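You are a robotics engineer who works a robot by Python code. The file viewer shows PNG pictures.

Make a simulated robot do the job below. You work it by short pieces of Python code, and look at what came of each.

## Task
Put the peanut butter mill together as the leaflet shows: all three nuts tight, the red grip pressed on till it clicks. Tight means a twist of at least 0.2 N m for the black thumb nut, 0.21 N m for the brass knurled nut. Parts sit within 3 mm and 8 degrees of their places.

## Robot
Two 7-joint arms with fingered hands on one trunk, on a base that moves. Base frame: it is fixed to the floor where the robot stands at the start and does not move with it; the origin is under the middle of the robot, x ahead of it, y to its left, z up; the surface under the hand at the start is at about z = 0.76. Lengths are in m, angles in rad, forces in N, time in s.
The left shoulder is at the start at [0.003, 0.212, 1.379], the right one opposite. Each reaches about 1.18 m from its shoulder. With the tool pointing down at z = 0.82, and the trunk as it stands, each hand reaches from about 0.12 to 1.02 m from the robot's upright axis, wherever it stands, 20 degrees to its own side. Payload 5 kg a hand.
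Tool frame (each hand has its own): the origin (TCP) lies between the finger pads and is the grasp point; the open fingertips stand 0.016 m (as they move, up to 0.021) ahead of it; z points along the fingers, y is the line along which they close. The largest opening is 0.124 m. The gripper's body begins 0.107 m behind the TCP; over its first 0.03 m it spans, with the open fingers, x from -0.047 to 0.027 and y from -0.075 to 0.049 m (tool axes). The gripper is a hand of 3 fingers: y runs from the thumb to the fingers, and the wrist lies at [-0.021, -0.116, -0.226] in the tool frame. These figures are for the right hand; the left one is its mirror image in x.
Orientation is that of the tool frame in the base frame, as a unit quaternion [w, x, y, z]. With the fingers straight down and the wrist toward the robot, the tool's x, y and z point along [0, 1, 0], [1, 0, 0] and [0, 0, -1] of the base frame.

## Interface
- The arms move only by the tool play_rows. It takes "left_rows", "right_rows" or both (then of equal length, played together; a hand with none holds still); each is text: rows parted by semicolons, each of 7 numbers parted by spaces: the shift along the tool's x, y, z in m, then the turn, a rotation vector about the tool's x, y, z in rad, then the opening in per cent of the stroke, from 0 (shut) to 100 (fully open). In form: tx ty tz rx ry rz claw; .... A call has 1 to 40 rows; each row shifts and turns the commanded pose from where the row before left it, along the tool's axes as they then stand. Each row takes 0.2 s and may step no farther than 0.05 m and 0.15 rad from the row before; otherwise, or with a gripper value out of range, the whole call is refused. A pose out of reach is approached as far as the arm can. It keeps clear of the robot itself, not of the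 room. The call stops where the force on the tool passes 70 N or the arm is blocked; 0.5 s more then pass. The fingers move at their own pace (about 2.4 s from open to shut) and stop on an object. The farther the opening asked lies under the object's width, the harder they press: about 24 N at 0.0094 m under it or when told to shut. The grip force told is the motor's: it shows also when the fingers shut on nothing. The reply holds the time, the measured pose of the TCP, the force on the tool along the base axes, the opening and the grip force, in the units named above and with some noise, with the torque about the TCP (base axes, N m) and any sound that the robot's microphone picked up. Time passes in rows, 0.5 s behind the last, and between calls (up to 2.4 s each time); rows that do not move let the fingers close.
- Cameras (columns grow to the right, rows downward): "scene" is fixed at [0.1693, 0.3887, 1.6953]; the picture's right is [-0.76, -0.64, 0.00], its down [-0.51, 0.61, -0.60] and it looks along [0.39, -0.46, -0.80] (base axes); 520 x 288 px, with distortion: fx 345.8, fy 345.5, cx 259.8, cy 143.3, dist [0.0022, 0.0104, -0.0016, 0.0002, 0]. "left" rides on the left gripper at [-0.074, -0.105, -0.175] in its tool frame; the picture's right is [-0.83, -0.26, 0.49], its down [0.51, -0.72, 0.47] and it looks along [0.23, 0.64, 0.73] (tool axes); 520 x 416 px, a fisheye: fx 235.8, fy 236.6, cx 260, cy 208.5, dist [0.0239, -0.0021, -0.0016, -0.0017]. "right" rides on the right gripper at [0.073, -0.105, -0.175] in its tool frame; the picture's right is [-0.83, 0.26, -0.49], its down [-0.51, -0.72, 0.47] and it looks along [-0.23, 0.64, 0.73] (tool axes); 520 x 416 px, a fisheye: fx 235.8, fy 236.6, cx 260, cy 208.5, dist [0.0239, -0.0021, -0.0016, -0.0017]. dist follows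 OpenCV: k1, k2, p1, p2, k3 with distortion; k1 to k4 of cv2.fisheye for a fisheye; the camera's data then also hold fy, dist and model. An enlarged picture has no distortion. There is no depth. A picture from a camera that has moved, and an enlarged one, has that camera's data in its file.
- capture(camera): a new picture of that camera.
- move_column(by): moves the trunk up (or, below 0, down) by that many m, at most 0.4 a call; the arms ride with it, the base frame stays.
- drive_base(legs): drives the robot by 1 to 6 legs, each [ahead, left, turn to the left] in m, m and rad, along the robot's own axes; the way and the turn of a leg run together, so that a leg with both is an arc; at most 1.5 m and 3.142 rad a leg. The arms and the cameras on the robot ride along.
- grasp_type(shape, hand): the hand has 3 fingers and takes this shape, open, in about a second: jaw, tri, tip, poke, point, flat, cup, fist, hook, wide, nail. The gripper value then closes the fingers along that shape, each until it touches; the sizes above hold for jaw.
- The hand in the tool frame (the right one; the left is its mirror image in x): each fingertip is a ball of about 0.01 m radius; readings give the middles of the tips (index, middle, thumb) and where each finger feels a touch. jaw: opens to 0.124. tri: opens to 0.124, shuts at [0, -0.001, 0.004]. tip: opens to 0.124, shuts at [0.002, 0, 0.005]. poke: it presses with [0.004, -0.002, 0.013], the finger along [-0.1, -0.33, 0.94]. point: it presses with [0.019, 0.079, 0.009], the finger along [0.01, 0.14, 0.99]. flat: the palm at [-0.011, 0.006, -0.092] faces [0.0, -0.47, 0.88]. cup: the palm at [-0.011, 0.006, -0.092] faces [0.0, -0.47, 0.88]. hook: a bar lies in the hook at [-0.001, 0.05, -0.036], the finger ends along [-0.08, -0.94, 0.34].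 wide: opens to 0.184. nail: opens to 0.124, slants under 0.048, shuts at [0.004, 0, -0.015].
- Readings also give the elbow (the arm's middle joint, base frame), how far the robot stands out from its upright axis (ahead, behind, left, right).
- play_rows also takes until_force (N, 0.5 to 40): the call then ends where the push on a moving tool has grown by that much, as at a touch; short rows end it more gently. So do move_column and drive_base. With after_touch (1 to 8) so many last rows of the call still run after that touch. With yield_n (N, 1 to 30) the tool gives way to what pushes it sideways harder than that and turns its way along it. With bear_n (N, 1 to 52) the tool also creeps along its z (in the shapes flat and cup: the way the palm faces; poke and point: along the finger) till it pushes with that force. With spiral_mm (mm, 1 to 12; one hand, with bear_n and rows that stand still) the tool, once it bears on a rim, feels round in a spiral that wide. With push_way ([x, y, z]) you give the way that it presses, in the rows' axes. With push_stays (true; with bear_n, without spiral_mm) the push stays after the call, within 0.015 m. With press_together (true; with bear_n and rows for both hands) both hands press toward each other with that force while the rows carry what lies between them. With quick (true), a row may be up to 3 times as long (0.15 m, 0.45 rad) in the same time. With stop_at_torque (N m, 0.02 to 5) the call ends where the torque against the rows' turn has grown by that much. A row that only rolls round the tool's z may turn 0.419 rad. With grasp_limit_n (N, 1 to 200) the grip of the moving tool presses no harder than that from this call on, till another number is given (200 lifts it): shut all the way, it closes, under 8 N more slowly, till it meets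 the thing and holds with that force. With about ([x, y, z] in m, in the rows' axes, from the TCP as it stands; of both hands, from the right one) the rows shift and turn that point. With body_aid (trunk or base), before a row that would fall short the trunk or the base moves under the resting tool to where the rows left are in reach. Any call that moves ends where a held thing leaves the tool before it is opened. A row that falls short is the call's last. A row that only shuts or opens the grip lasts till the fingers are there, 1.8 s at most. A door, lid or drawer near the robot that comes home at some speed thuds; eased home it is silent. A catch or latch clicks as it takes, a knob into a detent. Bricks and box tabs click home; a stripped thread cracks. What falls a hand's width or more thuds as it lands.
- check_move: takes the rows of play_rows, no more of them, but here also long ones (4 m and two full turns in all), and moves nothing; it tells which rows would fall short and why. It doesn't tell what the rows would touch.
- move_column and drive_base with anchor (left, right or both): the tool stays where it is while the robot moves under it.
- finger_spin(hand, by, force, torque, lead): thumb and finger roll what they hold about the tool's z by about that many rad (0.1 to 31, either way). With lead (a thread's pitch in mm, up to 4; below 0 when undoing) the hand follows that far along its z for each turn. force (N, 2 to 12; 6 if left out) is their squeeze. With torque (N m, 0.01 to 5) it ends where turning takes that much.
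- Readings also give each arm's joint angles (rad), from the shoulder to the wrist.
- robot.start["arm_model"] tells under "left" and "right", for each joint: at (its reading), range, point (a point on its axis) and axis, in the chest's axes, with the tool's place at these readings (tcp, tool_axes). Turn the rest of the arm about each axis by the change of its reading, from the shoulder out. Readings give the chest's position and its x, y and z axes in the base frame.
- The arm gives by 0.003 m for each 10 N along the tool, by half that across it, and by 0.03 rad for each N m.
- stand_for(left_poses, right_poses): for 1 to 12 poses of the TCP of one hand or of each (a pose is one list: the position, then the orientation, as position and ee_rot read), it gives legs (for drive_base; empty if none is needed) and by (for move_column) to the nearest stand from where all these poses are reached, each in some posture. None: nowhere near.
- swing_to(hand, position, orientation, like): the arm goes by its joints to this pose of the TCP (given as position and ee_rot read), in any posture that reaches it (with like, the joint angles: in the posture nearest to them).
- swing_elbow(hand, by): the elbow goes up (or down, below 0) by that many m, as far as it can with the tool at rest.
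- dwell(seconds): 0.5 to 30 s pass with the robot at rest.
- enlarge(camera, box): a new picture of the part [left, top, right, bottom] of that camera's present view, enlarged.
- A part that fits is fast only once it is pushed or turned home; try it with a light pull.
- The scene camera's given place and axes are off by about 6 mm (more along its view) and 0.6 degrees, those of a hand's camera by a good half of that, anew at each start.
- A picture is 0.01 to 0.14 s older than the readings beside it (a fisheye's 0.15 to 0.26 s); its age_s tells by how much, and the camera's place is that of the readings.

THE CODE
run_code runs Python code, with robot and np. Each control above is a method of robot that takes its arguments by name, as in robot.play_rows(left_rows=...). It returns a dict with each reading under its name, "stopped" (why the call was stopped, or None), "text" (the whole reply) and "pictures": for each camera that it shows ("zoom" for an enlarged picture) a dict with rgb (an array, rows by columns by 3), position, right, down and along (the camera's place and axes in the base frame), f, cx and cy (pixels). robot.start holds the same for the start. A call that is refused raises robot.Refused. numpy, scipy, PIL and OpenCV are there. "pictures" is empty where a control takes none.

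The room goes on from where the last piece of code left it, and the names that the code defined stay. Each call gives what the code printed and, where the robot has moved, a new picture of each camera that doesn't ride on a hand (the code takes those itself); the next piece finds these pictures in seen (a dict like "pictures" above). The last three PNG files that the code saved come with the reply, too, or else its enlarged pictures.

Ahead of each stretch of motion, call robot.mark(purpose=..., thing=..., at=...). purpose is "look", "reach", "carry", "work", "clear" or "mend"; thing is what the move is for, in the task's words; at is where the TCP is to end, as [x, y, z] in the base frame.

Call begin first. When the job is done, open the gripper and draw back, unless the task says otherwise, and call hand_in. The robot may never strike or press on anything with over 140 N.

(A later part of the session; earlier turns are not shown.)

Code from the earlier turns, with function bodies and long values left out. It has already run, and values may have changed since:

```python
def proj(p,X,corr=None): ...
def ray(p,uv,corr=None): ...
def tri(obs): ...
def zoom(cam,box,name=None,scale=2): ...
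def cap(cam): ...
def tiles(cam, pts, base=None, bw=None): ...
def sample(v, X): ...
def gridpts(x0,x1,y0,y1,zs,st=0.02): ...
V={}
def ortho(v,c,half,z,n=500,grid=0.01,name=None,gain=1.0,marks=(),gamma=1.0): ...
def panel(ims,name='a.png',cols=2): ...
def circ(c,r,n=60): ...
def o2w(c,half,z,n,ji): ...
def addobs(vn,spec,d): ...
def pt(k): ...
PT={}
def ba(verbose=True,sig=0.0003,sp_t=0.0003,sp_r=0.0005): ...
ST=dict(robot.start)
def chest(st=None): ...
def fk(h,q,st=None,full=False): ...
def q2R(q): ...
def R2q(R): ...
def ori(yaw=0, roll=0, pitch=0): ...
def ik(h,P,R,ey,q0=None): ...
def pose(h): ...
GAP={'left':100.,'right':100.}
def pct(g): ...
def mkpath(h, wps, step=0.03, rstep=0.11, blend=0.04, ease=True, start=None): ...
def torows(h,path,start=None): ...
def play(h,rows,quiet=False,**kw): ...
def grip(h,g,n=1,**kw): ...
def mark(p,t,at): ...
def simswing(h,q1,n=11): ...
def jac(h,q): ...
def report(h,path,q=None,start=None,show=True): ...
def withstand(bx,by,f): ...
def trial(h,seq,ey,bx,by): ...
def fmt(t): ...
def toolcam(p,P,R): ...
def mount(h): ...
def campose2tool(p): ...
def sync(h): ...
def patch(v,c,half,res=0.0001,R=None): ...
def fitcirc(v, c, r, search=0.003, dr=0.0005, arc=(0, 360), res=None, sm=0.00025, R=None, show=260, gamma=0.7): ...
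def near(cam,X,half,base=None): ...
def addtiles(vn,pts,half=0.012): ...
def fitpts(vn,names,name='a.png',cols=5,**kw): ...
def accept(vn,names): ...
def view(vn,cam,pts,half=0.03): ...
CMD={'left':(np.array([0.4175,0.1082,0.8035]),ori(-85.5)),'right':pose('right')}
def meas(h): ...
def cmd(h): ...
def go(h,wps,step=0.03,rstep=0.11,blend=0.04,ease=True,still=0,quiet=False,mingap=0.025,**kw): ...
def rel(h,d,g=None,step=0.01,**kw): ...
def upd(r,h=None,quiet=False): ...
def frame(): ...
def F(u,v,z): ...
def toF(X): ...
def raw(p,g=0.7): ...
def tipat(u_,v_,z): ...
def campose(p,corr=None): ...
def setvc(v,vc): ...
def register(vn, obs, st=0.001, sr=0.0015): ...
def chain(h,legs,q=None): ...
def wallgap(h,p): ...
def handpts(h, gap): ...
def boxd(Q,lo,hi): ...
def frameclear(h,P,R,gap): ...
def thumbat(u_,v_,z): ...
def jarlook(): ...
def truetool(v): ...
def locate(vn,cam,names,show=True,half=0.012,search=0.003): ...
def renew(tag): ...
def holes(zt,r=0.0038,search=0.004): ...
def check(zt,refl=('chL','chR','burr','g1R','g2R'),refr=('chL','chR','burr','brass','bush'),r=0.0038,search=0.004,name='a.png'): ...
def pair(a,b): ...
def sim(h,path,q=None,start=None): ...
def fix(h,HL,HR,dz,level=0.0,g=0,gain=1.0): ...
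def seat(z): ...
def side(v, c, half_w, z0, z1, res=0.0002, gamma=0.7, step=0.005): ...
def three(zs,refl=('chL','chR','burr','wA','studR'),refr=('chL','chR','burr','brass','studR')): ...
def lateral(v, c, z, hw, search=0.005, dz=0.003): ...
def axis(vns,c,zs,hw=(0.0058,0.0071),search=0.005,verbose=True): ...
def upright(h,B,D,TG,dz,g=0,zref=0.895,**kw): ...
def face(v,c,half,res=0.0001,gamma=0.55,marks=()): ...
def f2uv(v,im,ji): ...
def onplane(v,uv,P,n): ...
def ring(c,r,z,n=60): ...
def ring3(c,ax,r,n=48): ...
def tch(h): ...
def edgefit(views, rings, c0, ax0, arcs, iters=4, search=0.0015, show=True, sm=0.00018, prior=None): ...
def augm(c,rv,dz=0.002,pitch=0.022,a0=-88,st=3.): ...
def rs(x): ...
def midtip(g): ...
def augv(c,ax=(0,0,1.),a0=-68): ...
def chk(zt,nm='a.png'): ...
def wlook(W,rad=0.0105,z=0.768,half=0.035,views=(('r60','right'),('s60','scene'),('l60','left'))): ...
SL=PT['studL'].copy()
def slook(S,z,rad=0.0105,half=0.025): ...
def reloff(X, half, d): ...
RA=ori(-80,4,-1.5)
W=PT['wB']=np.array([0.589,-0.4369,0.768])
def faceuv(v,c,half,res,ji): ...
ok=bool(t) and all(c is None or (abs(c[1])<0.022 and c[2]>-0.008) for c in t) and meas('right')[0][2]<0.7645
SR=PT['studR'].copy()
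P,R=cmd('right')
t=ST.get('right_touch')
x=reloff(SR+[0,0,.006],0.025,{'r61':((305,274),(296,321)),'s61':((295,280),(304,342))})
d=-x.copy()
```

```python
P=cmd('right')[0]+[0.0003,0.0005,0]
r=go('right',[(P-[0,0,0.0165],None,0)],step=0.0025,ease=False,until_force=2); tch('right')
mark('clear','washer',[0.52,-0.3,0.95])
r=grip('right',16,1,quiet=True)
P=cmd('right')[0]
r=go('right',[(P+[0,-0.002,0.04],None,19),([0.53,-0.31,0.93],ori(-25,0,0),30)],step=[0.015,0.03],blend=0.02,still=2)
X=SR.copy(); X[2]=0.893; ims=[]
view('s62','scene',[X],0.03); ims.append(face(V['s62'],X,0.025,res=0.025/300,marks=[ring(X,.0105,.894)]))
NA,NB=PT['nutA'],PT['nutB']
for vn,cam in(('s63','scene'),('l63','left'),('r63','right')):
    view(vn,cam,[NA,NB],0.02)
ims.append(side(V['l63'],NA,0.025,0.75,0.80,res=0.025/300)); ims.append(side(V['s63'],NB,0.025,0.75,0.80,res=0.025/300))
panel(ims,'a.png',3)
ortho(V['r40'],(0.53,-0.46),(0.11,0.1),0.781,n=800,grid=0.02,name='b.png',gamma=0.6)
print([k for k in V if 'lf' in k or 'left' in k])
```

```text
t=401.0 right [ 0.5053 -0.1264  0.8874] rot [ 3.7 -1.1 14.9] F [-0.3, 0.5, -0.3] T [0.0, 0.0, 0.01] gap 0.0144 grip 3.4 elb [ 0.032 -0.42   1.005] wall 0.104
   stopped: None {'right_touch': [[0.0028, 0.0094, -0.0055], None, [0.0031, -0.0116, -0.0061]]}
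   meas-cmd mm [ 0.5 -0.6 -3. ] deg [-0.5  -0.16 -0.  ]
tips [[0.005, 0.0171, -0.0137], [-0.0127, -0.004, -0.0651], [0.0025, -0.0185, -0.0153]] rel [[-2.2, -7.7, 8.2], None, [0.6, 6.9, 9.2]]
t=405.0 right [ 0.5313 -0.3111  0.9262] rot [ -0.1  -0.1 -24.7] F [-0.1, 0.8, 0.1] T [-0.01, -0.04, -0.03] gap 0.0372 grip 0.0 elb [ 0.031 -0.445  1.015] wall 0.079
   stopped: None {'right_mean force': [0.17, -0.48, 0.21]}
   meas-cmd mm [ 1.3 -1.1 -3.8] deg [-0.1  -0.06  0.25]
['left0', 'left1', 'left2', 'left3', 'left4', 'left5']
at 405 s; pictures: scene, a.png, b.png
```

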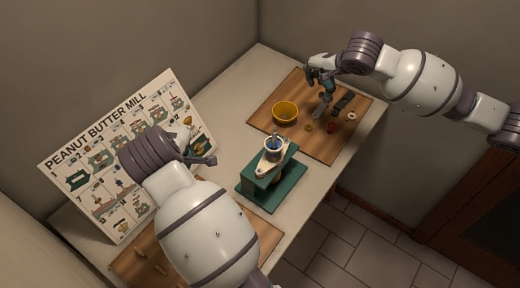

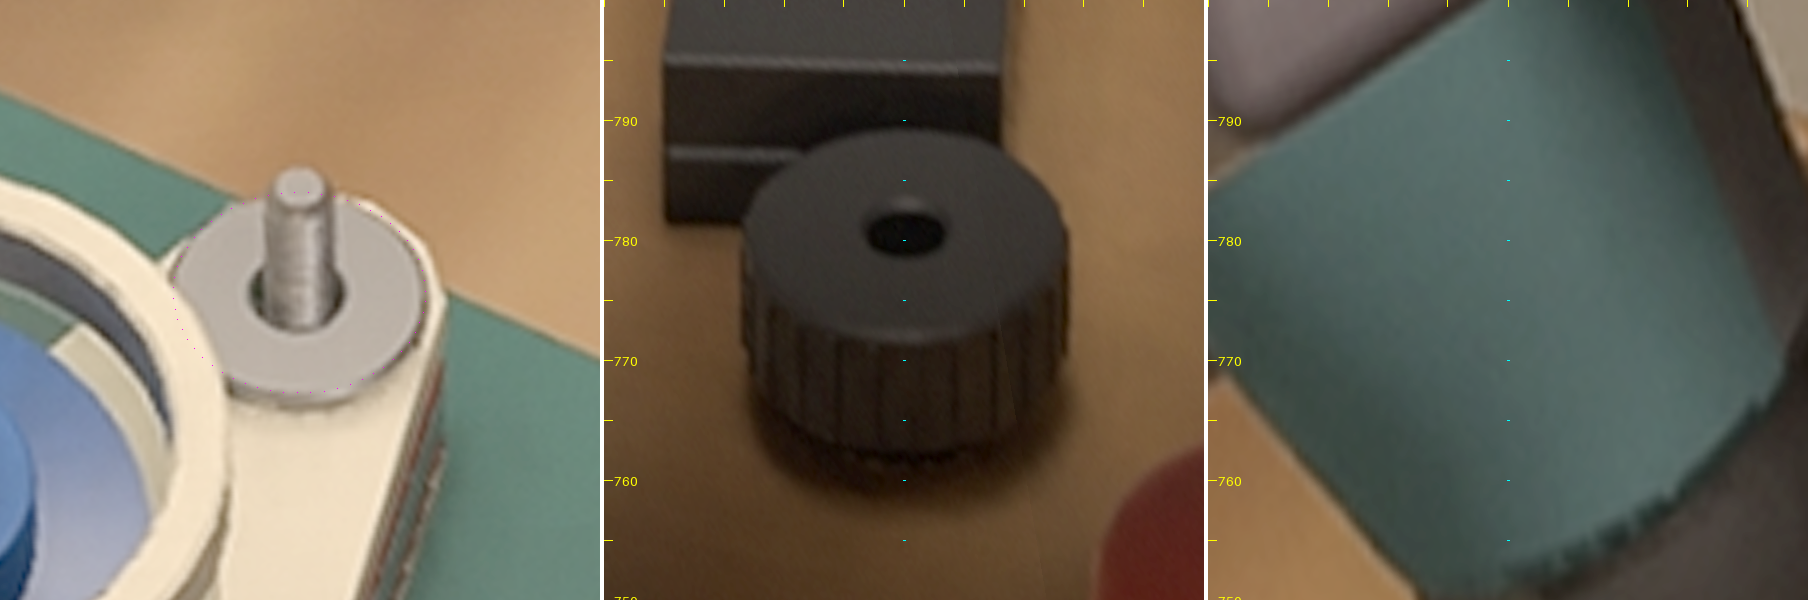

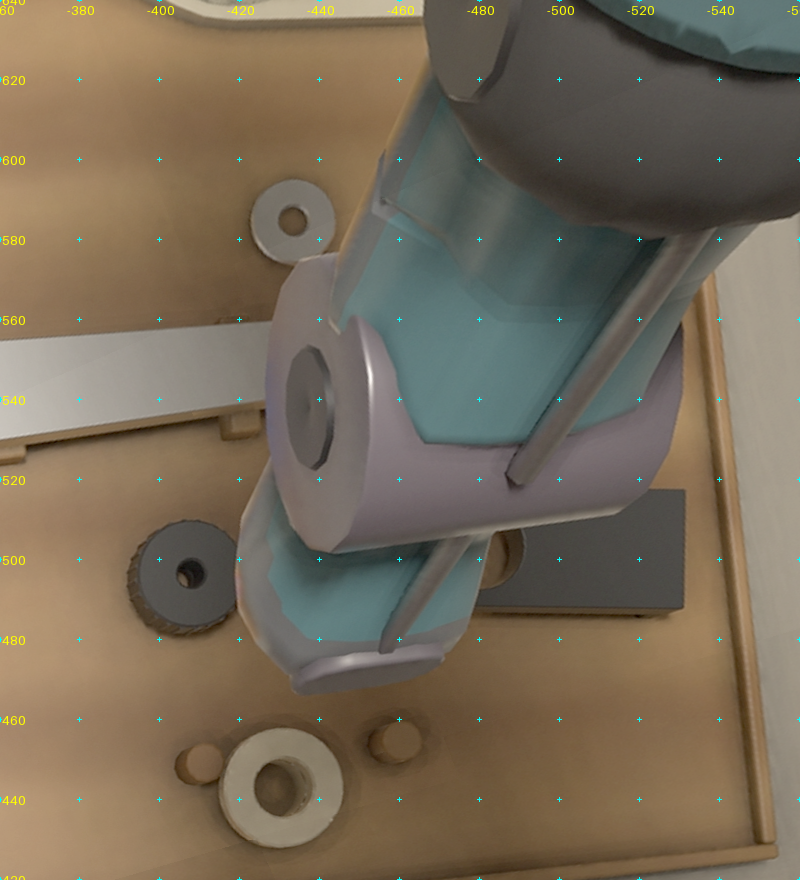

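```python
print(ST['right_joint angles'],ST['right_elbow'])
CMD['right']=(meas('right')[0],cmd('right')[1])
for yaw in(0,10,20):
    RA=ori(yaw); PA=np.array([NA[0],NA[1],0.7825])
    p=mkpath('right',[(PA+[0,0,0.07],RA,30),(PA,RA,30)],start=cmd('right')); report('right',p,start=cmd('right'))
```

```text
[0.597, 0.508, -0.396, 1.712, 0.182, -1.506, 0.803] [0.0313, -0.4452, 1.0152]
  sim: rows 8 elbow gap -0.005 wrist gap 0.112 joint margin 0.54 end elbow [-0.054 -0.519  1.028] q [ 0.42  0.69 -0.37  1.52  0.55 -0.97  0.31]
  sim: rows 10 elbow gap -0.016 wrist gap 0.091 joint margin 0.53 end elbow [-0.05 -0.53  1.04] q [ 0.44  0.72 -0.4   1.48  0.73 -0.92  0.08]
  sim: rows 11 elbow gap -0.025 wrist gap 0.072 joint margin 0.53 end elbow [-0.042 -0.537  1.05 ] q [ 0.47  0.74 -0.42  1.44  0.91 -0.9  -0.18]
at 405 s; pictures: none, as the robot has not moved
```

```python
P,R=cmd('right'); RA=ori(15); PA=np.array([NA[0],NA[1],0.7825])
for ey in(-0.40,-0.37,-0.34,-0.31):
    q,e=ik('right',P,R,ey); pts=fk('right',q,full=True)[2]; print(ey,pts[3].round(3),q.round(2),round(e,4))
    p=mkpath('right',[(PA+[0,0,0.07],RA,30),(PA,RA,30)],start=cmd('right')); report('right',p,q=q,start=cmd('right'))
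```

```text
-0.4 [ 0.022 -0.4    0.99 ] [ 0.56  0.39 -0.27  1.71  0.08 -1.52  0.68] 0.0
  sim: rows 11 elbow gap 0.018 wrist gap 0.085 joint margin 0.51 end elbow [-0.051 -0.498  1.012] q [ 0.41  0.62 -0.25  1.46  0.75 -0.99 -0.15]
-0.37 [ 0.02  -0.37   0.977] [ 0.54  0.32 -0.19  1.71  0.02 -1.53  0.6 ] 0.0
  sim: rows 11 elbow gap 0.043 wrist gap 0.085 joint margin 0.50 end elbow [-0.053 -0.473  0.995] q [ 0.39  0.55 -0.16  1.46  0.7  -1.04 -0.21]
-0.34 [ 0.019 -0.34   0.967] [ 0.53  0.25 -0.12  1.71 -0.03 -1.53  0.53] 0.0
  sim: rows 11 elbow gap 0.069 wrist gap 0.085 joint margin 0.50 end elbow [-0.052 -0.448  0.98 ] q [ 0.38  0.49 -0.08  1.46  0.66 -1.08 -0.28]
-0.31 [ 0.019 -0.31   0.96 ] [ 0.52  0.18 -0.05  1.71 -0.09 -1.52  0.45] 0.0
  sim: rows 11 elbow gap 0.083 wrist gap 0.085 joint margin 0.50 end elbow [-0.051 -0.434  0.973] q [ 0.38  0.45 -0.03  1.46  0.64 -1.1  -0.31]
at 405 s; pictures: none, as the robot has not moved
```

```python
TC=np.array([0.001,0.0,0.0048]); PA=np.array([NA[0],NA[1],0.7778])-RA@TC; print(PA)
mark('reach','black thumb nut',PA.tolist())
r=robot.swing_elbow(hand='right',by=-0.05); upd(r,'right')
r=robot.grasp_type(shape='tip',hand='right'); upd(r,'right',True); GAP['right']=100
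r=go('right',[(PA+[0,0.004,0.075],RA,24),(PA+[0,0,0.022],RA,24)],step=[0.014,0.01],blend=0.03,still=3)
def nlook(N,rad=0.0136,half=0.045,views=(('r60','right'),('s60','scene'),('l60','left'))):
    wlook(N,rad,N[2],half,views)
nlook(NA)
```

```text
[ 0.4967 -0.408   0.7826]
t=406.3 right [ 0.5314 -0.3107  0.9259] rot [  0.1  -0.1 -24.7] F [0.3, 0.5, 0.0] T [-0.01, 0.0, 0.01] gap 0.0372 grip 0.0 elb [ 0.018 -0.36   0.975] wall 0.165
t=411.5 right [ 0.4964 -0.408   0.8057] rot [-0.1 -0.1 15.2] F [0.0, 0.6, -0.7] T [-0.02, 0.0, -0.02] gap 0.0273 grip 0.1 elb [-0.051 -0.469  0.994] wall 0.060
   stopped: None {'right_mean force': [-0.2, 0.17, -0.11]}
   meas-cmd mm [-0.3  0.   1.1] deg [-0.07 -0.09  0.21]
in tool (read) [ 0.9  0.2 24.6] (cmd) [ 1.   0.  23.5] [[0.0025, 0.0247, 0.0045], [-0.0128, -0.004, -0.0569], [-0.0004, -0.0256, 0.0038]]
at 412 s; pictures: scene, a.png
```

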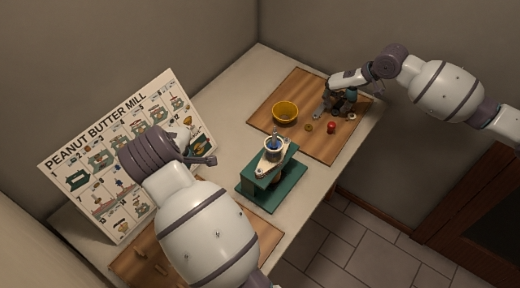

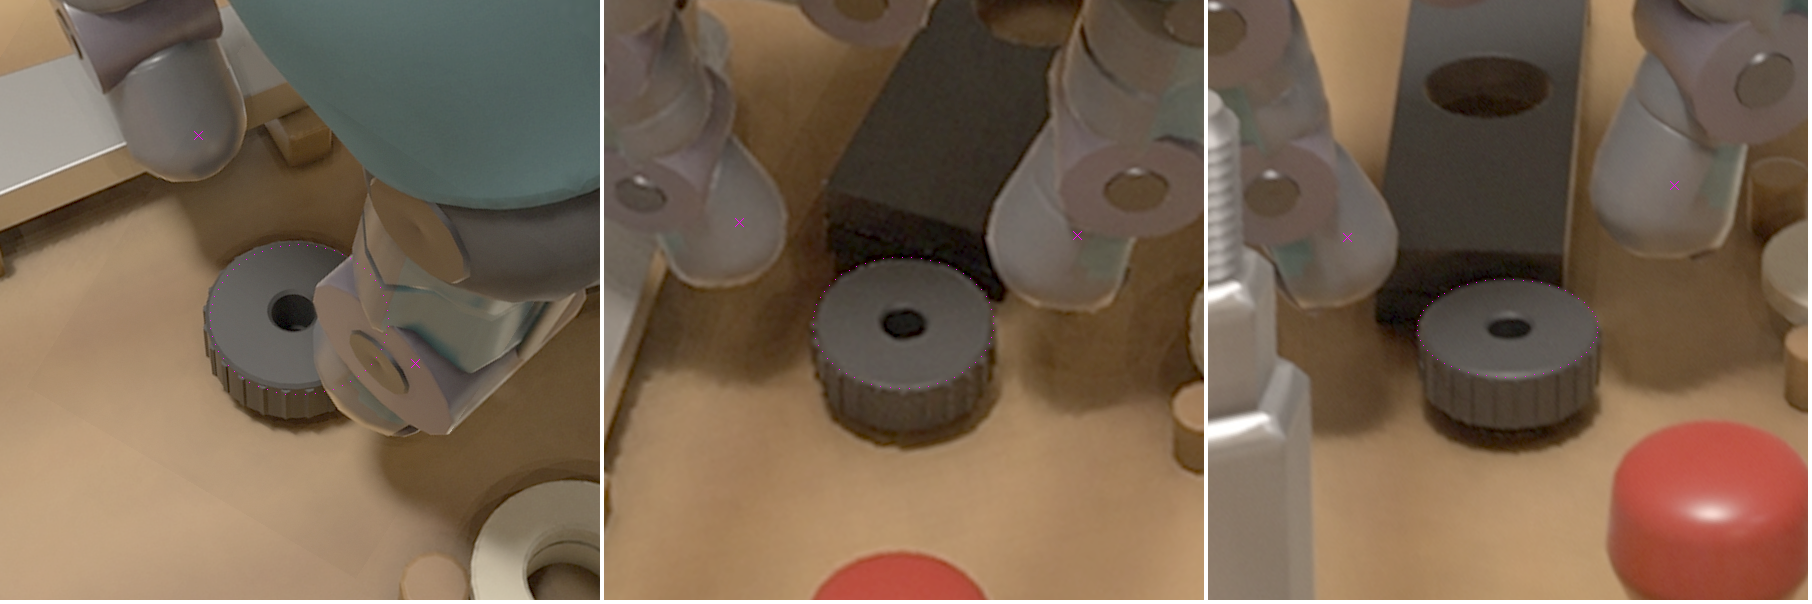

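```python
P=cmd('right')[0]+RA@np.array([-0.0005,-0.0019,0])
r=go('right',[([P[0],P[1],0.795],None,None),([P[0],P[1],0.7825],None,None)],step=[0.005,0.0025],blend=0.002,ease=False,until_force=2.5,still=1); tch('right')
r=grip('right',0,1,grasp_limit_n=6); tch('right')
nlook(NA,half=0.035)
```

```text
t=413.3 right [ 0.4959 -0.41    0.7835] rot [-0.1 -0.1 15.2] F [1.6, 0.5, 1.4] T [-0.04, 0.01, 0.0] gap 0.0273 grip 0.0 elb [-0.054 -0.463  0.994] wall 0.066
   meas-cmd mm [ 0.9 -1.   1. ] deg [-0.07 -0.09  0.21]
no touch
t=414.4 right [ 0.4956 -0.4103  0.7833] rot [-0.1 -0.1 15.2] F [-0.2, 0.2, -0.2] T [-0.01, -0.02, 0.0] gap 0.0199 grip 6.2 elb [-0.054 -0.467  0.991] wall 0.062
   stopped: None {'right_mean force': [-0.04, 0.02, 0.28], 'right_touch': [[0.0016, 0.0135, 0.0055], None, [-0.0004, -0.0147, 0.0038]]}
tips [[0.0024, 0.0199, 0.0056], [-0.013, -0.0032, -0.0634], [-0.0005, -0.0217, 0.0037]] rel [[-0.8, -6.4, -0.1], None, [0.1, 7.0, 0.1]]
in tool (read) [2.9 1.7 2.2] (cmd) [1.5 1.9 1.4] [[0.0024, 0.0199, 0.0056], [-0.013, -0.0032, -0.0634], [-0.0005, -0.0217, 0.0037]]
at 414 s; pictures: scene, a.png
```

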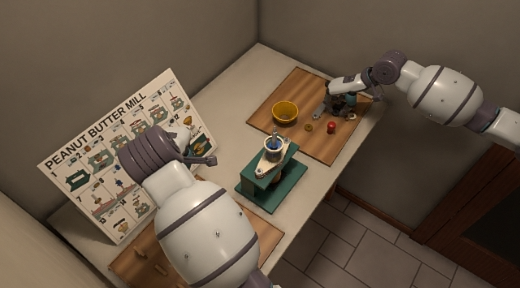

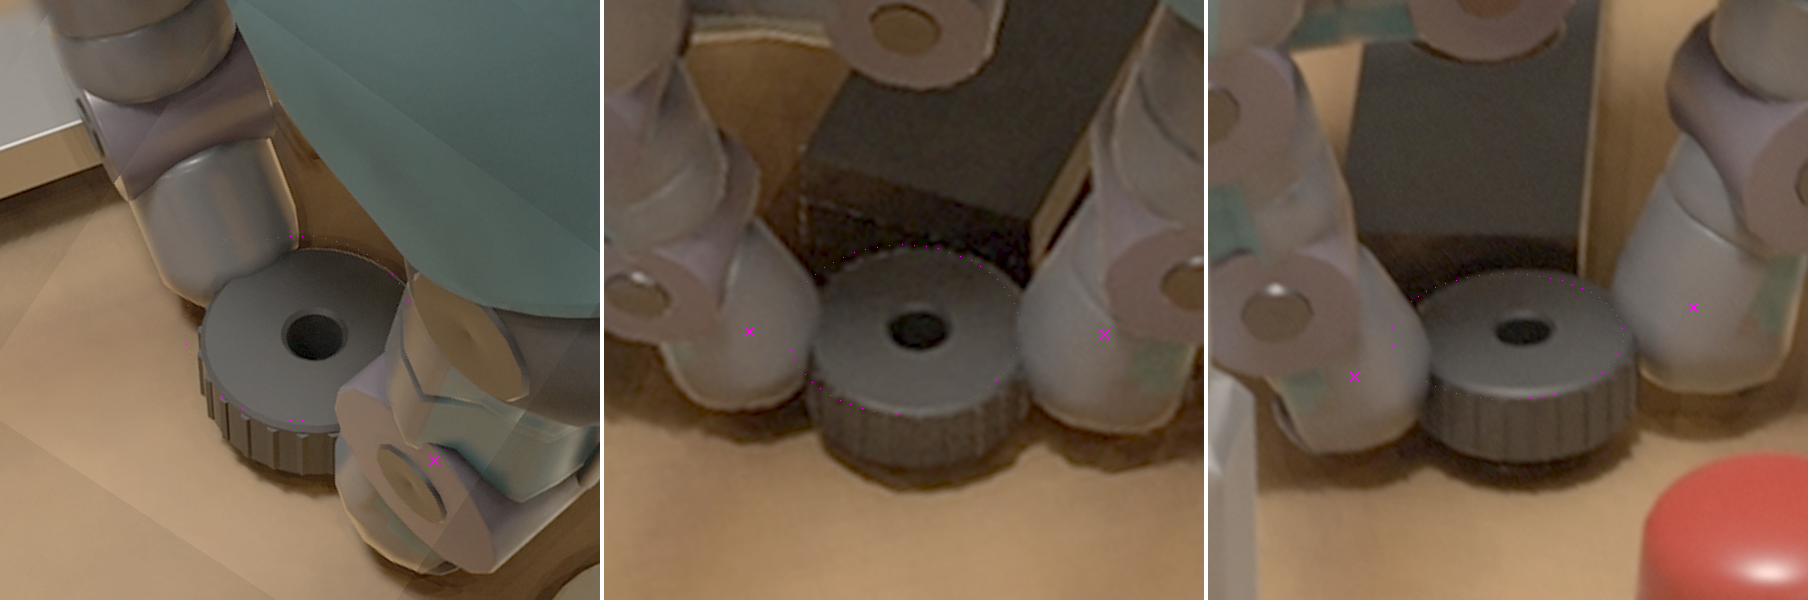

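```python
mark('carry','black thumb nut',[SL[0],SL[1],0.925])
P,R=cmd('right')
r=go('right',[(P+[0,0,0.02],None,0)],step=0.006,ease=False); tch('right')
t=ST.get('right_touch'); NT=np.array([0.0012,-0.0005,0.0172])
if t and t[0] and t[2] and ST['right_finger_gap']>0.018:
    R2=ori(30); T=lambda S,z: np.array([S[0],S[1],z])-R2@NT
    r=go('right',[(P+[0,0.01,0.11],ori(16),0),([0.52,-0.16,1.05],ori(24),0),(T(SL,1.04)+[0.008,0.006,0],R2,0),(T(SL,0.96)+[0,0.002,0],R2,0),(T(SL,0.9145),R2,0)],step=[0.025,0.032,0.03,0.02,0.01],blend=[0.05,0.05,0.02,0.02],still=3); tch('right')
    def nutlook(S,zt,half=0.03,rad=0.0136,views=(('r61','right'),('s61','scene'),('l61','left'))):
        X=np.array([S[0],S[1],zt]); ims=[]
        for vn,cam in views:
            view(vn,cam,[X-[0,0,.012]],half); addtiles(vn,[X],0.016)
            ims.append(face(V[vn],X-[0,0,.012],half,res=half/300,marks=[ring(X,rad,zt),ring(X,.0034,zt),ring(X,rad,zt-.01),ring(S,.0105,.8945)]))
        panel(ims,'a.png',3)
    nutlook(SL,0.9295)
```

```text
t=415.6 right [ 0.4944 -0.4089  0.8034] rot [ 0.  -0.2 15.1] F [0.3, 0.1, -0.3] T [0.03, 0.0, 0.01] gap 0.02 grip 6.2 elb [-0.052 -0.474  0.995] wall 0.055
   stopped: None {'right_touch': [[0.0027, 0.0131, 0.0048], None, [0.0, -0.0134, 0.004]]}
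   meas-cmd mm [-0.6  0.1  0.9] deg [ 0.02 -0.16  0.11]
tips [[0.0024, 0.0199, 0.0056], [-0.0115, -0.004, -0.0692], [-0.0005, -0.0217, 0.0037]] rel [[0.3, -6.8, -0.8], None, [0.5, 8.3, 0.3]]
t=422.1 right [0.4957 0.0078 0.9296] rot [-0.2 -0.1 30.1] F [-0.7, -0.3, 0.6] T [0.01, 0.02, 0.02] gap 0.0199 grip 5.9 elb [ 0.079 -0.318  1.001] wall 0.214
   stopped: None {'right_mean force': [0.06, 0.12, -0.25], 'right_touch': [[0.0015, 0.0131, 0.0044], None, [0.0013, -0.013, 0.0037]]}
   meas-cmd mm [-1.6  0.7 -2.1] deg [-0.21 -0.14  0.1 ]
tips [[0.0024, 0.0199, 0.0056], [-0.0128, -0.0031, -0.0718], [-0.0005, -0.0217, 0.0037]] rel [[-0.9, -6.8, -1.2], None, [1.8, 8.7, 0.0]]
at 422 s; pictures: scene, a.png
```

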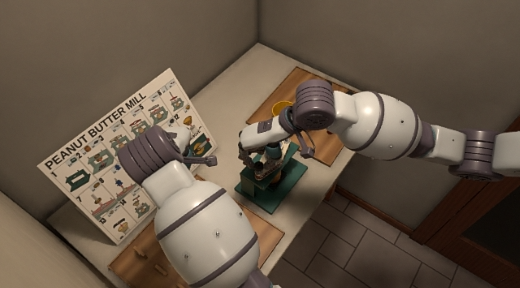

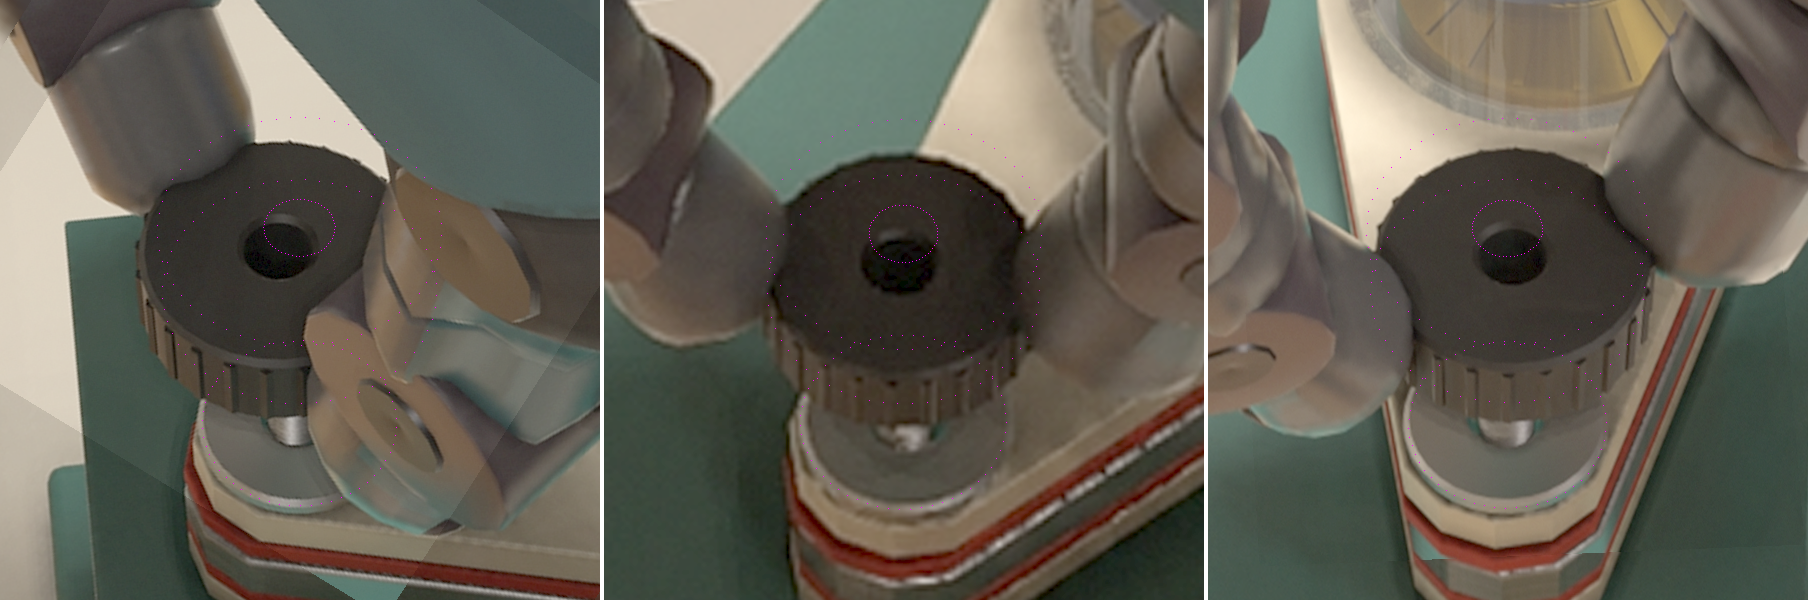

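```python
X=np.array([SL[0],SL[1],0.9175])
x=reloff(X,0.03,{'r61':((282,249),(292,229)),'s61':((293,261),(300,233)),'l61':((305,254),(299,228))})
NR=[(0,0.0134),(0,0.0036)]
c,ax,e,ims=edgefit(['l61','s61'],NR,np.array([SL[0],SL[1],0.9295])+x,np.array([0,0,1.]),{('l61',0):[(-130,-10),(80,170)],('s61',0):[(-120,0),(70,180)]},search=0.0008)
print(c-[SL[0],SL[1],0],ax,e); panel(ims,'a.png',2)
```

```text
offset mm [-0.58  1.27 -2.74] res [-0.23 -0.11  0.32  0.19 -0.22 -0.07]
[-0.0008  0.0021  0.9276] [ 0.0339 -0.0185  0.9993] 0.053859421286708176
at 422 s; pictures: a.png
```

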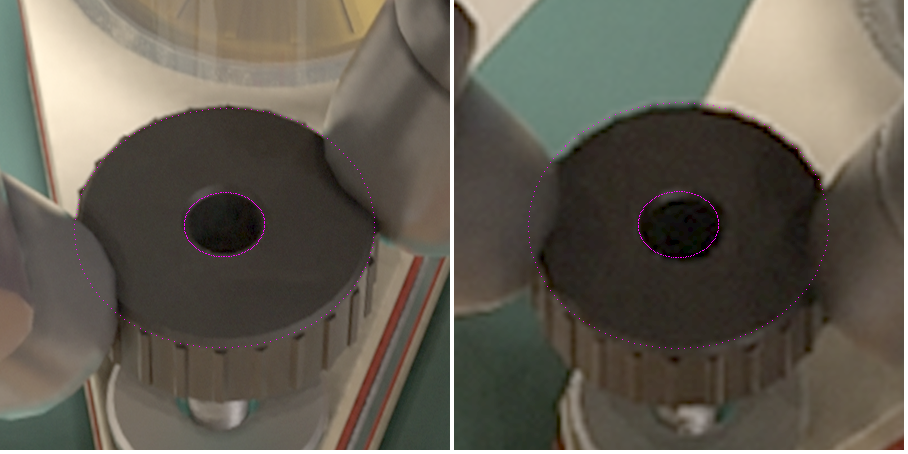

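```python
P=cmd('right')[0]+[0.0008,-0.0014,0]
r=go('right',[(P-[0,0,0.001],None,0),(P-[0,0,0.012],None,0)],step=[0.001,0.001],blend=0,ease=False,until_force=1.8); tch('right'); print('went down',P[2]-cmd('right')[0][2])
nutlook(SL,0.922)
```

```text
t=425.1 right [0.4965 0.006  0.9195] rot [-0.2 -0.1 30.2] F [0.3, -0.2, -0.4] T [0.0, -0.01, -0.01] gap 0.0215 grip 6.0 elb [ 0.072 -0.319  0.995] wall 0.212
   stopped: None {'right_touch': [[0.0021, 0.0125, 0.0047], None, [0.0007, -0.0127, 0.0028]]}
   meas-cmd mm [-1.6  0.3 -0.2] deg [-0.21 -0.14  0.16]
tips [[0.0014, 0.0214, 0.0062], [-0.0128, -0.0031, -0.0718], [0.0011, -0.0224, 0.0025]] rel [[0.7, -8.9, -1.5], None, [-0.4, 9.7, 0.3]]
went down 0.01200000000000001
at 425 s; pictures: scene, a.png
```

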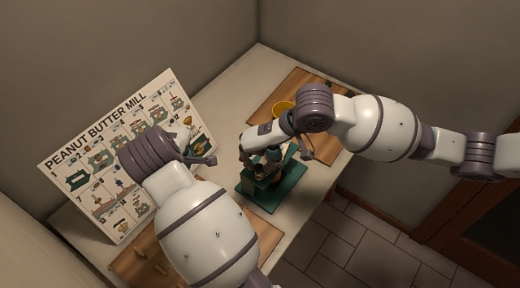

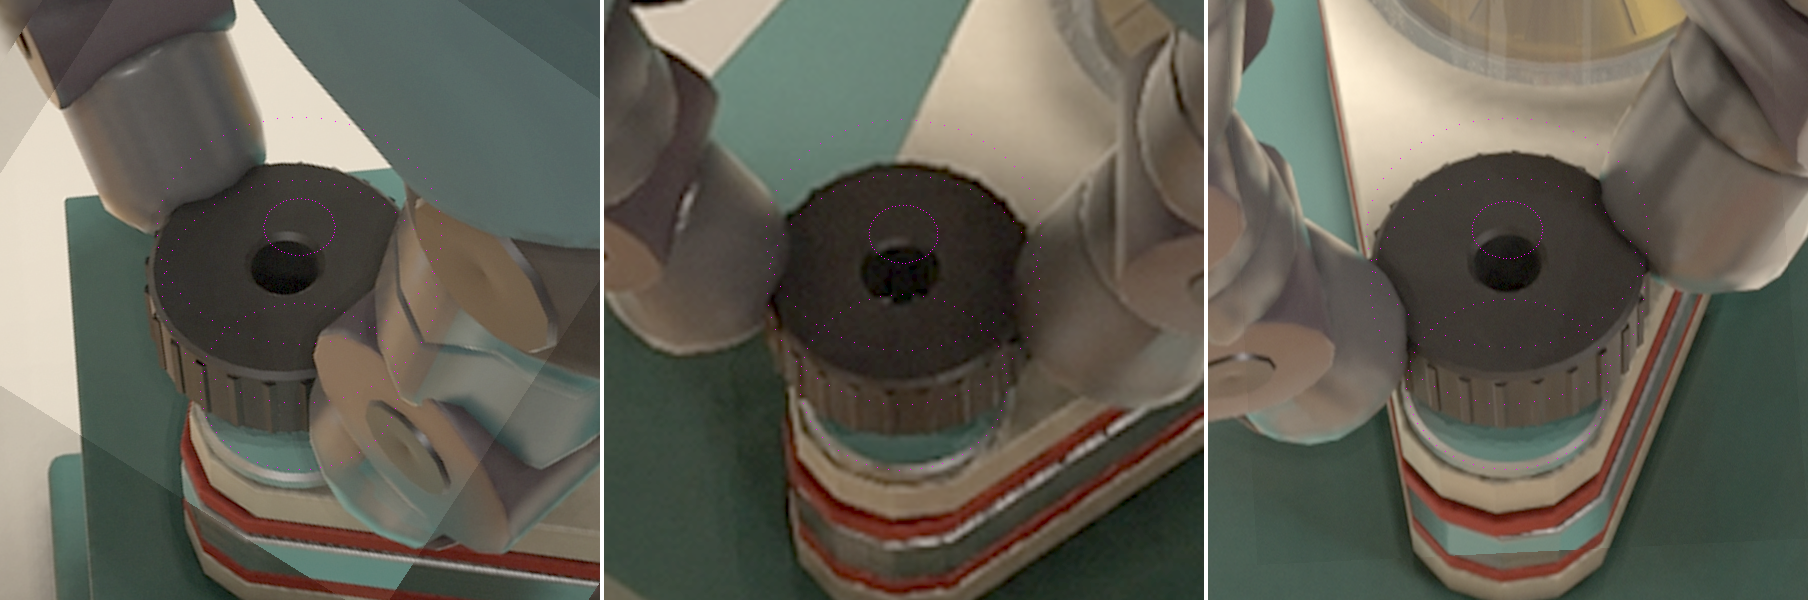

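```python
P=cmd('right')[0]
r=go('right',[(P-[0,0,0.009],None,0)],step=0.001,blend=0,ease=False,until_force=1.8); tch('right'); print('went down',P[2]-cmd('right')[0][2]); print(r['text'][-300:])
nutlook(SL,0.9145)
```

```text
t=426.3 right [0.4961 0.0066 0.9159] rot [-0.2 -0.2 30.1] F [-0.3, 0.1, -0.7] T [0.03, -0.03, 0.03] gap 0.0216 grip 5.9 elb [ 0.073 -0.322  0.997] wall 0.209
   stopped: stopped in row 4 (right hand): the force on the tool changed by as much as was asked; the commanded pose now lies on the row's line, as far along as the tool got {'right_touch': [[0.0024, 0.0128, 0.0042], None, [0.0014, -0.0125, 0.0021]]}
   meas-cmd mm [-2.   0.9  0. ] deg [-0.17 -0.3   0.1 ]
tips [[0.0016, 0.0199, 0.0049], [-0.0128, -0.0031, -0.0718], [0.0011, -0.0224, 0.0025]] rel [[0.8, -7.1, -0.7], None, [0.3, 9.9, -0.4]]
went down 0.0037999999999999146
 position: [-0.2184, -0.0147, 1.3816]
chest axes: [[0.993, 0.0009, -0.1185], [-0.0009, 1.0, 0.0], [0.1185, 0.0001, 0.993]]
stops so far: 1
stopped in row 4 (right hand): the force on the tool changed by as much as was asked; the commanded pose now lies on the row's line, as far along as the tool got
at 426 s; pictures: scene, a.png
```

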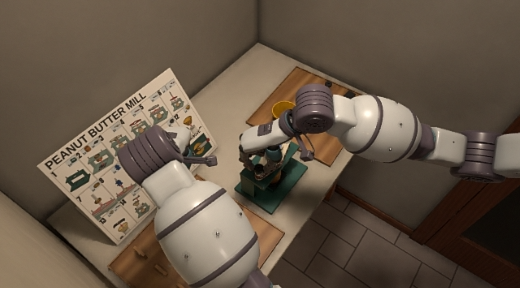

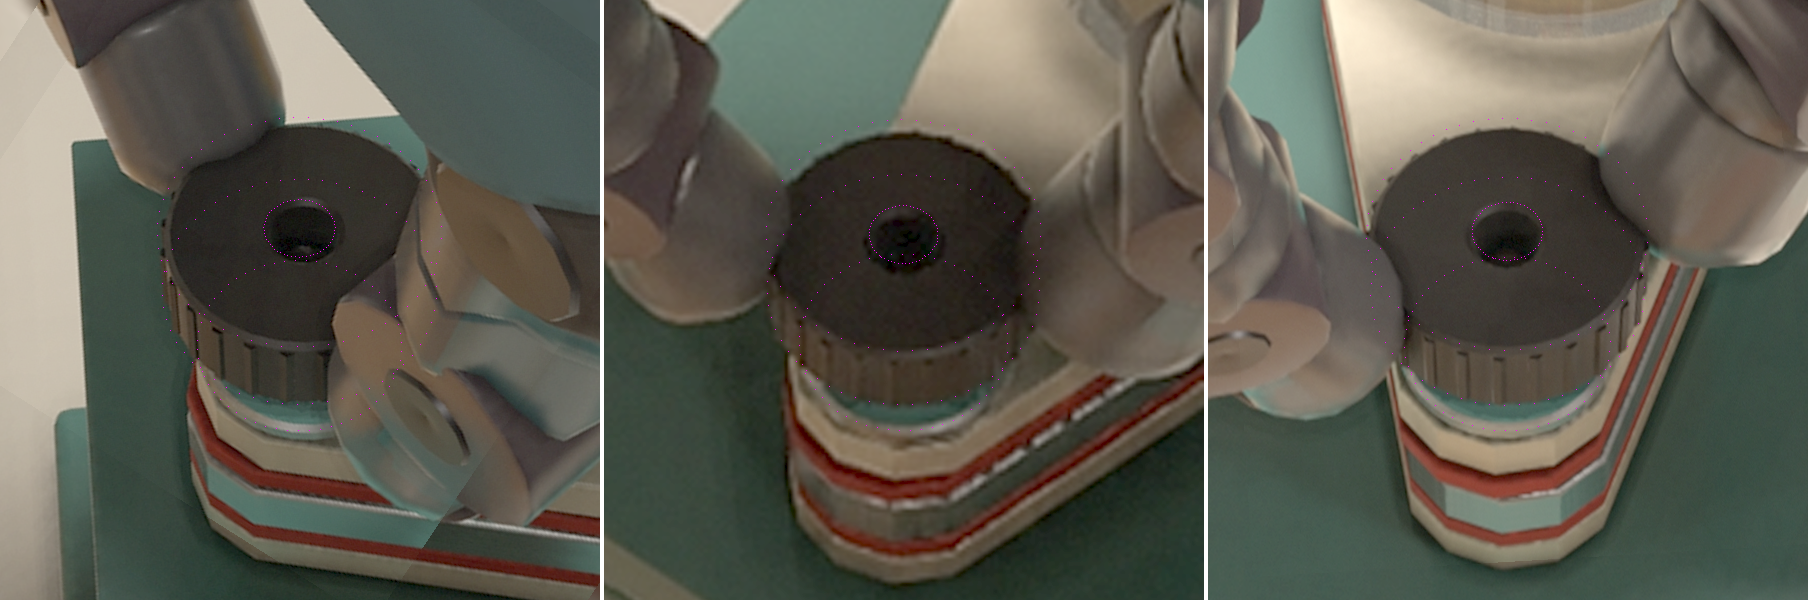

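```python
mark('work','black thumb nut',[SL[0],SL[1],0.912])
def nutz(S,z0,views=(('s61','scene'),('l61','left'))):
    X=np.array([S[0],S[1],z0]); o=[]; ims=[]
    for vn,cam in views:
        view(vn,cam,[X],0.03); addtiles(vn,[X],0.016)
        cc,r_,im=fitcirc(V[vn],X,0.0037,search=0.003,dr=0.0002,show=300); C,d=ray(V[vn],proj(V[vn],cc))
        t=((X-C)[:2]@d[:2])/(d[:2]@d[:2]); o.append(round(float((C+t*d)[2]),4)); ims.append(face(V[vn],X-[0,0,.008],0.025,res=0.025/280,gamma=.45,marks=[ring(X,.0037,o[-1])]))
    print('nut top z',o); panel(ims,'a.png',3); return o
nutz(SL,0.9135)
r=robot.finger_spin(hand='right',by=6.3,lead=1.0,torque=0.08); upd(r,'right'); print(r['text'][-700:])
nutz(SL,0.9125)
```

```text
nut top z [0.9133, 0.9133]
t=446.8 right [0.4962 0.0069 0.9157] rot [-0.2 -0.1 30.1] F [0.3, 0.1, 0.7] T [-0.01, -0.01, 0.01] gap 0.0246 grip 0.1 elb [ 0.073 -0.322  0.997] wall 0.209
   stopped: None {'fingers rolled': 6.301, 'strokes': 10}
ht_ee_rot: [0.002, 0.499, 0.866, -0.001]
right_contact_force: [0.3, 0.1, 0.7]
right_ft_torque: [-0.01, -0.01, 0.01]
right_finger_gap: 0.0246
right_grasp_force: 0.1
right_shape: tip
right_fingertips: [[0.0095, 0.0243, 0.0063], [-0.0127, -0.0034, -0.0627], [-0.006, -0.0239, 0.0044]]
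right_joint angles: [0.67, 0.246, -0.616, 1.681, 0.435, -1.342, 0.152]
right_elbow: [0.0733, -0.3224, 0.9968]
trunk travel left (down, up): [-0.563, 0.0]
robot x, y, heading: [-0.2028, -0.0152, 0.001]
stands out: [0.861, 0.26, 0.394, 0.395]
chest position: [-0.2184, -0.0147, 1.3816]
chest axes: [[0.993, 0.0009, -0.1184], [-0.0009, 1.0, 0.0], [0.1184, 0.0001, 0.993]]
stops so far: 1
fingers rolled: 6.301
strokes: 10
nut top z [0.9108, 0.9118]
at 447 s; pictures: scene, a.png
```

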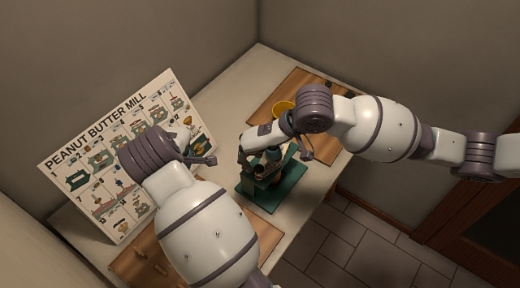

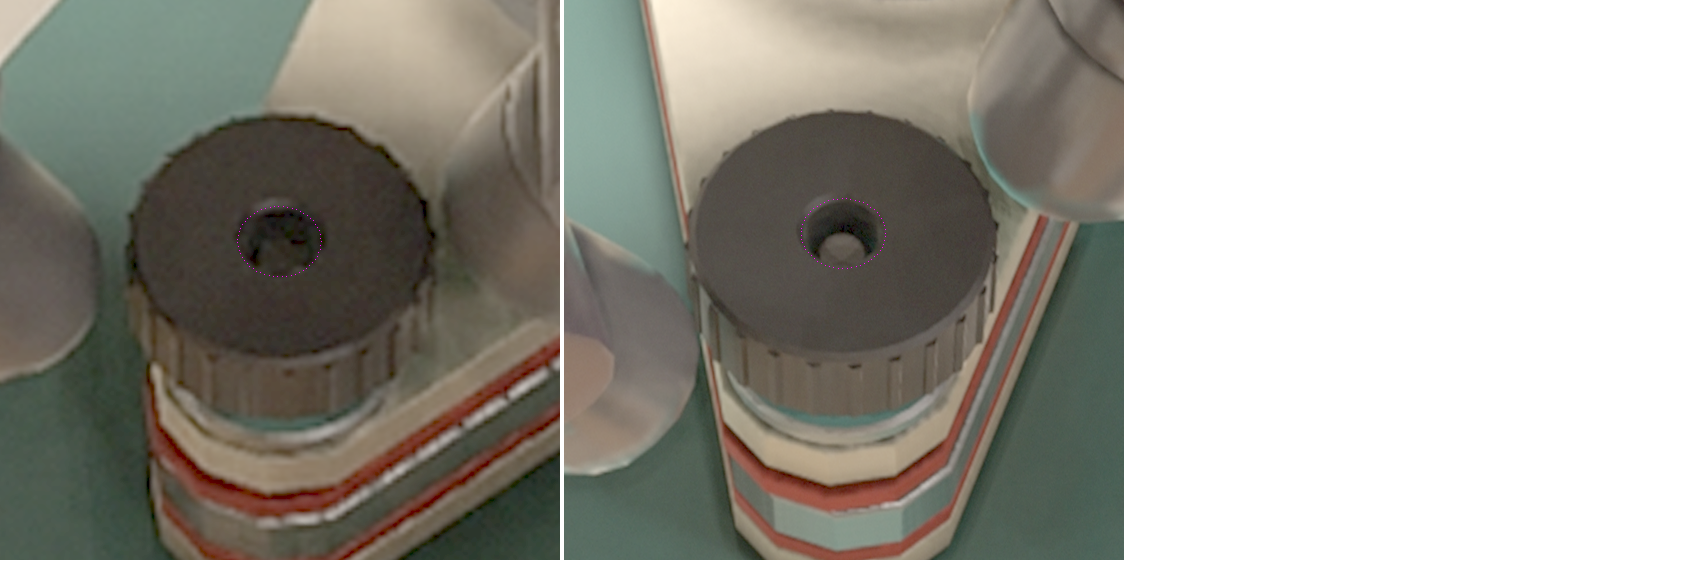

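```python
GAP['right']=pct(0.0246)+0.0; print(ST['right_finger_gap'])
g=pct(0.0275); r=play('right',['0 0 0.002 0 0 0 %.2f'%g]*2); CMD['right']=(cmd('right')[0]-[0,0,0.005],cmd('right')[1])
r=robot.finger_spin(hand='right',by=19,lead=1.25,torque=0.08); upd(r,'right'); print(r['text'][-400:])
nutz(SL,0.9095)
```

```text
0.0246
t=447.7 right [0.4971 0.0065 0.9129] rot [-0.2 -0.1 30.2] F [-0.3, 0.4, 0.8] T [-0.02, 0.01, 0.04] gap 0.0257 grip 0.1 elb [ 0.072 -0.322  0.992] wall 0.209
t=479.9 right [0.4974 0.006  0.9106] rot [-0.2 -0.1 30.2] F [0.5, -0.6, -0.4] T [0.0, -0.03, 0.0] gap 0.0293 grip 0.1 elb [ 0.074 -0.321  0.992] wall 0.211
   stopped: the twist at the wrist rose to the torque asked for {'right_mean force': [0.63, 0.01, 0.17], 'fingers rolled': 10.943, 'strokes': 15}
ow: [0.0743, -0.3208, 0.9919]
trunk travel left (down, up): [-0.563, 0.0]
robot x, y, heading: [-0.2028, -0.0152, 0.001]
stands out: [0.861, 0.26, 0.394, 0.395]
chest position: [-0.2184, -0.0148, 1.3816]
chest axes: [[0.993, 0.0009, -0.1185], [-0.0009, 1.0, 0.0], [0.1185, 0.0001, 0.993]]
stops so far: 1
fingers rolled: 10.943
strokes: 15
stopped: the twist at the wrist rose to the torque asked for
nut top z [0.9084, 0.9095]
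at 480 s; pictures: scene, a.png
```

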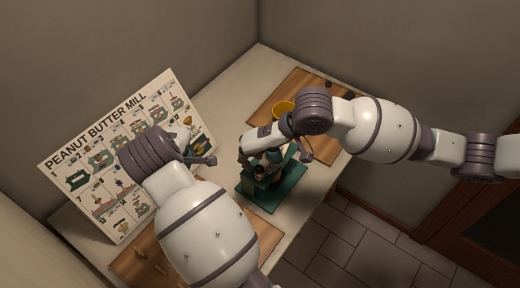

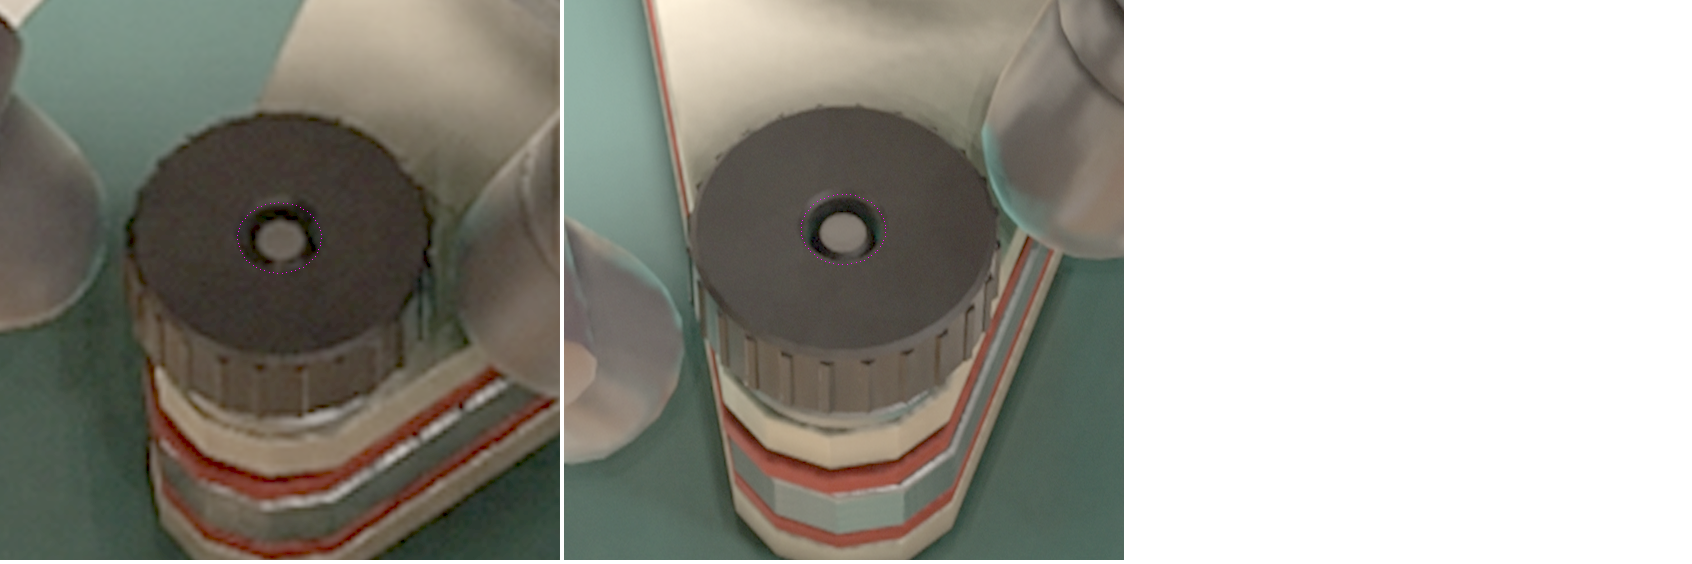

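```python
def frameoff(show=None):
    view('sf','scene',[PT['tFL'],PT['tFR'],PT['tBL']],0.012)
    return [ortho(V['sf'],PT[k],0.008,0.868,n=240,grid=0,gamma=.7,marks=[PT[k]]) for k in('tFL','tFR','tBL')]
f0=frameoff(); print(ST['right_fingertips'])
r=grip('right',0,3,grasp_limit_n=40); tch('right'); print(r['right_ft_torque'])
t=ST['right_touch']; cen=(np.array(t[0])+np.array(t[2]))/2 if t and t[0] and t[2] else np.array([.001,0,0]); print(cen)
r=play('right',['0 0 0 0 0 0.03 0']*24,stop_at_torque=0.28,about=[0.001,-0.0005,0.0]); tch('right'); print(r['text'][-300:])
panel(f0+frameoff(),'a.png',3)
```

```text
[[0.0022, 0.0237, 0.0053], [-0.0116, -0.0038, -0.062], [0.0003, -0.0271, 0.0023]]
t=481.2 right [0.4977 0.0062 0.9101] rot [-0.2 -0.1 30.1] F [-0.1, -1.2, 1.2] T [-0.02, -0.01, -0.02] gap 0.0208 grip 23.7 elb [ 0.074 -0.321  0.992] wall 0.211
   stopped: None {'right_mean force': [0.72, 0.02, -0.01], 'right_touch': [[0.0026, 0.0127, 0.0048], None, [0.0006, -0.0139, 0.0036]]}
tips [[0.0022, 0.0184, 0.0045], [-0.0119, -0.0044, -0.0651], [0.0002, -0.0222, 0.0029]] rel [[0.4, -5.7, 0.3], None, [0.4, 8.3, 0.7]]
[-0.02, -0.01, -0.02]
[ 0.0016 -0.0006  0.0042]
t=488.7 right [0.4964 0.0065 0.9096] rot [ -0.1  -0.2 -10.7] F [-1.4, 0.3, -0.9] T [0.05, -0.04, 0.15] gap 0.019 grip 23.9 elb [ 0.081 -0.292  0.996] wall 0.241
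   stopped: None {'right_touch': [[0.0051, 0.0119, 0.0053], None, [0.003, -0.014, 0.0033]]}
tips [[0.0046, 0.0178, 0.0054], [-0.0119, -0.0037, -0.0709], [0.0049, -0.0215, 0.0035]] rel [[0.5, -5.9, -0.1], None, [-1.9, 7.5, -0.2]]
of: [1.222, -4.014]
trunk travel left (down, up): [-0.563, 0.0]
robot x, y, heading: [-0.2028, -0.0152, 0.001]
stands out: [0.861, 0.26, 0.394, 0.365]
chest position: [-0.2183, -0.0146, 1.3816]
chest axes: [[0.9929, 0.0009, -0.1187], [-0.0009, 1.0, -0.0001], [0.1187, 0.0002, 0.9929]]
stops so far: 1
at 489 s; pictures: scene, a.png
```

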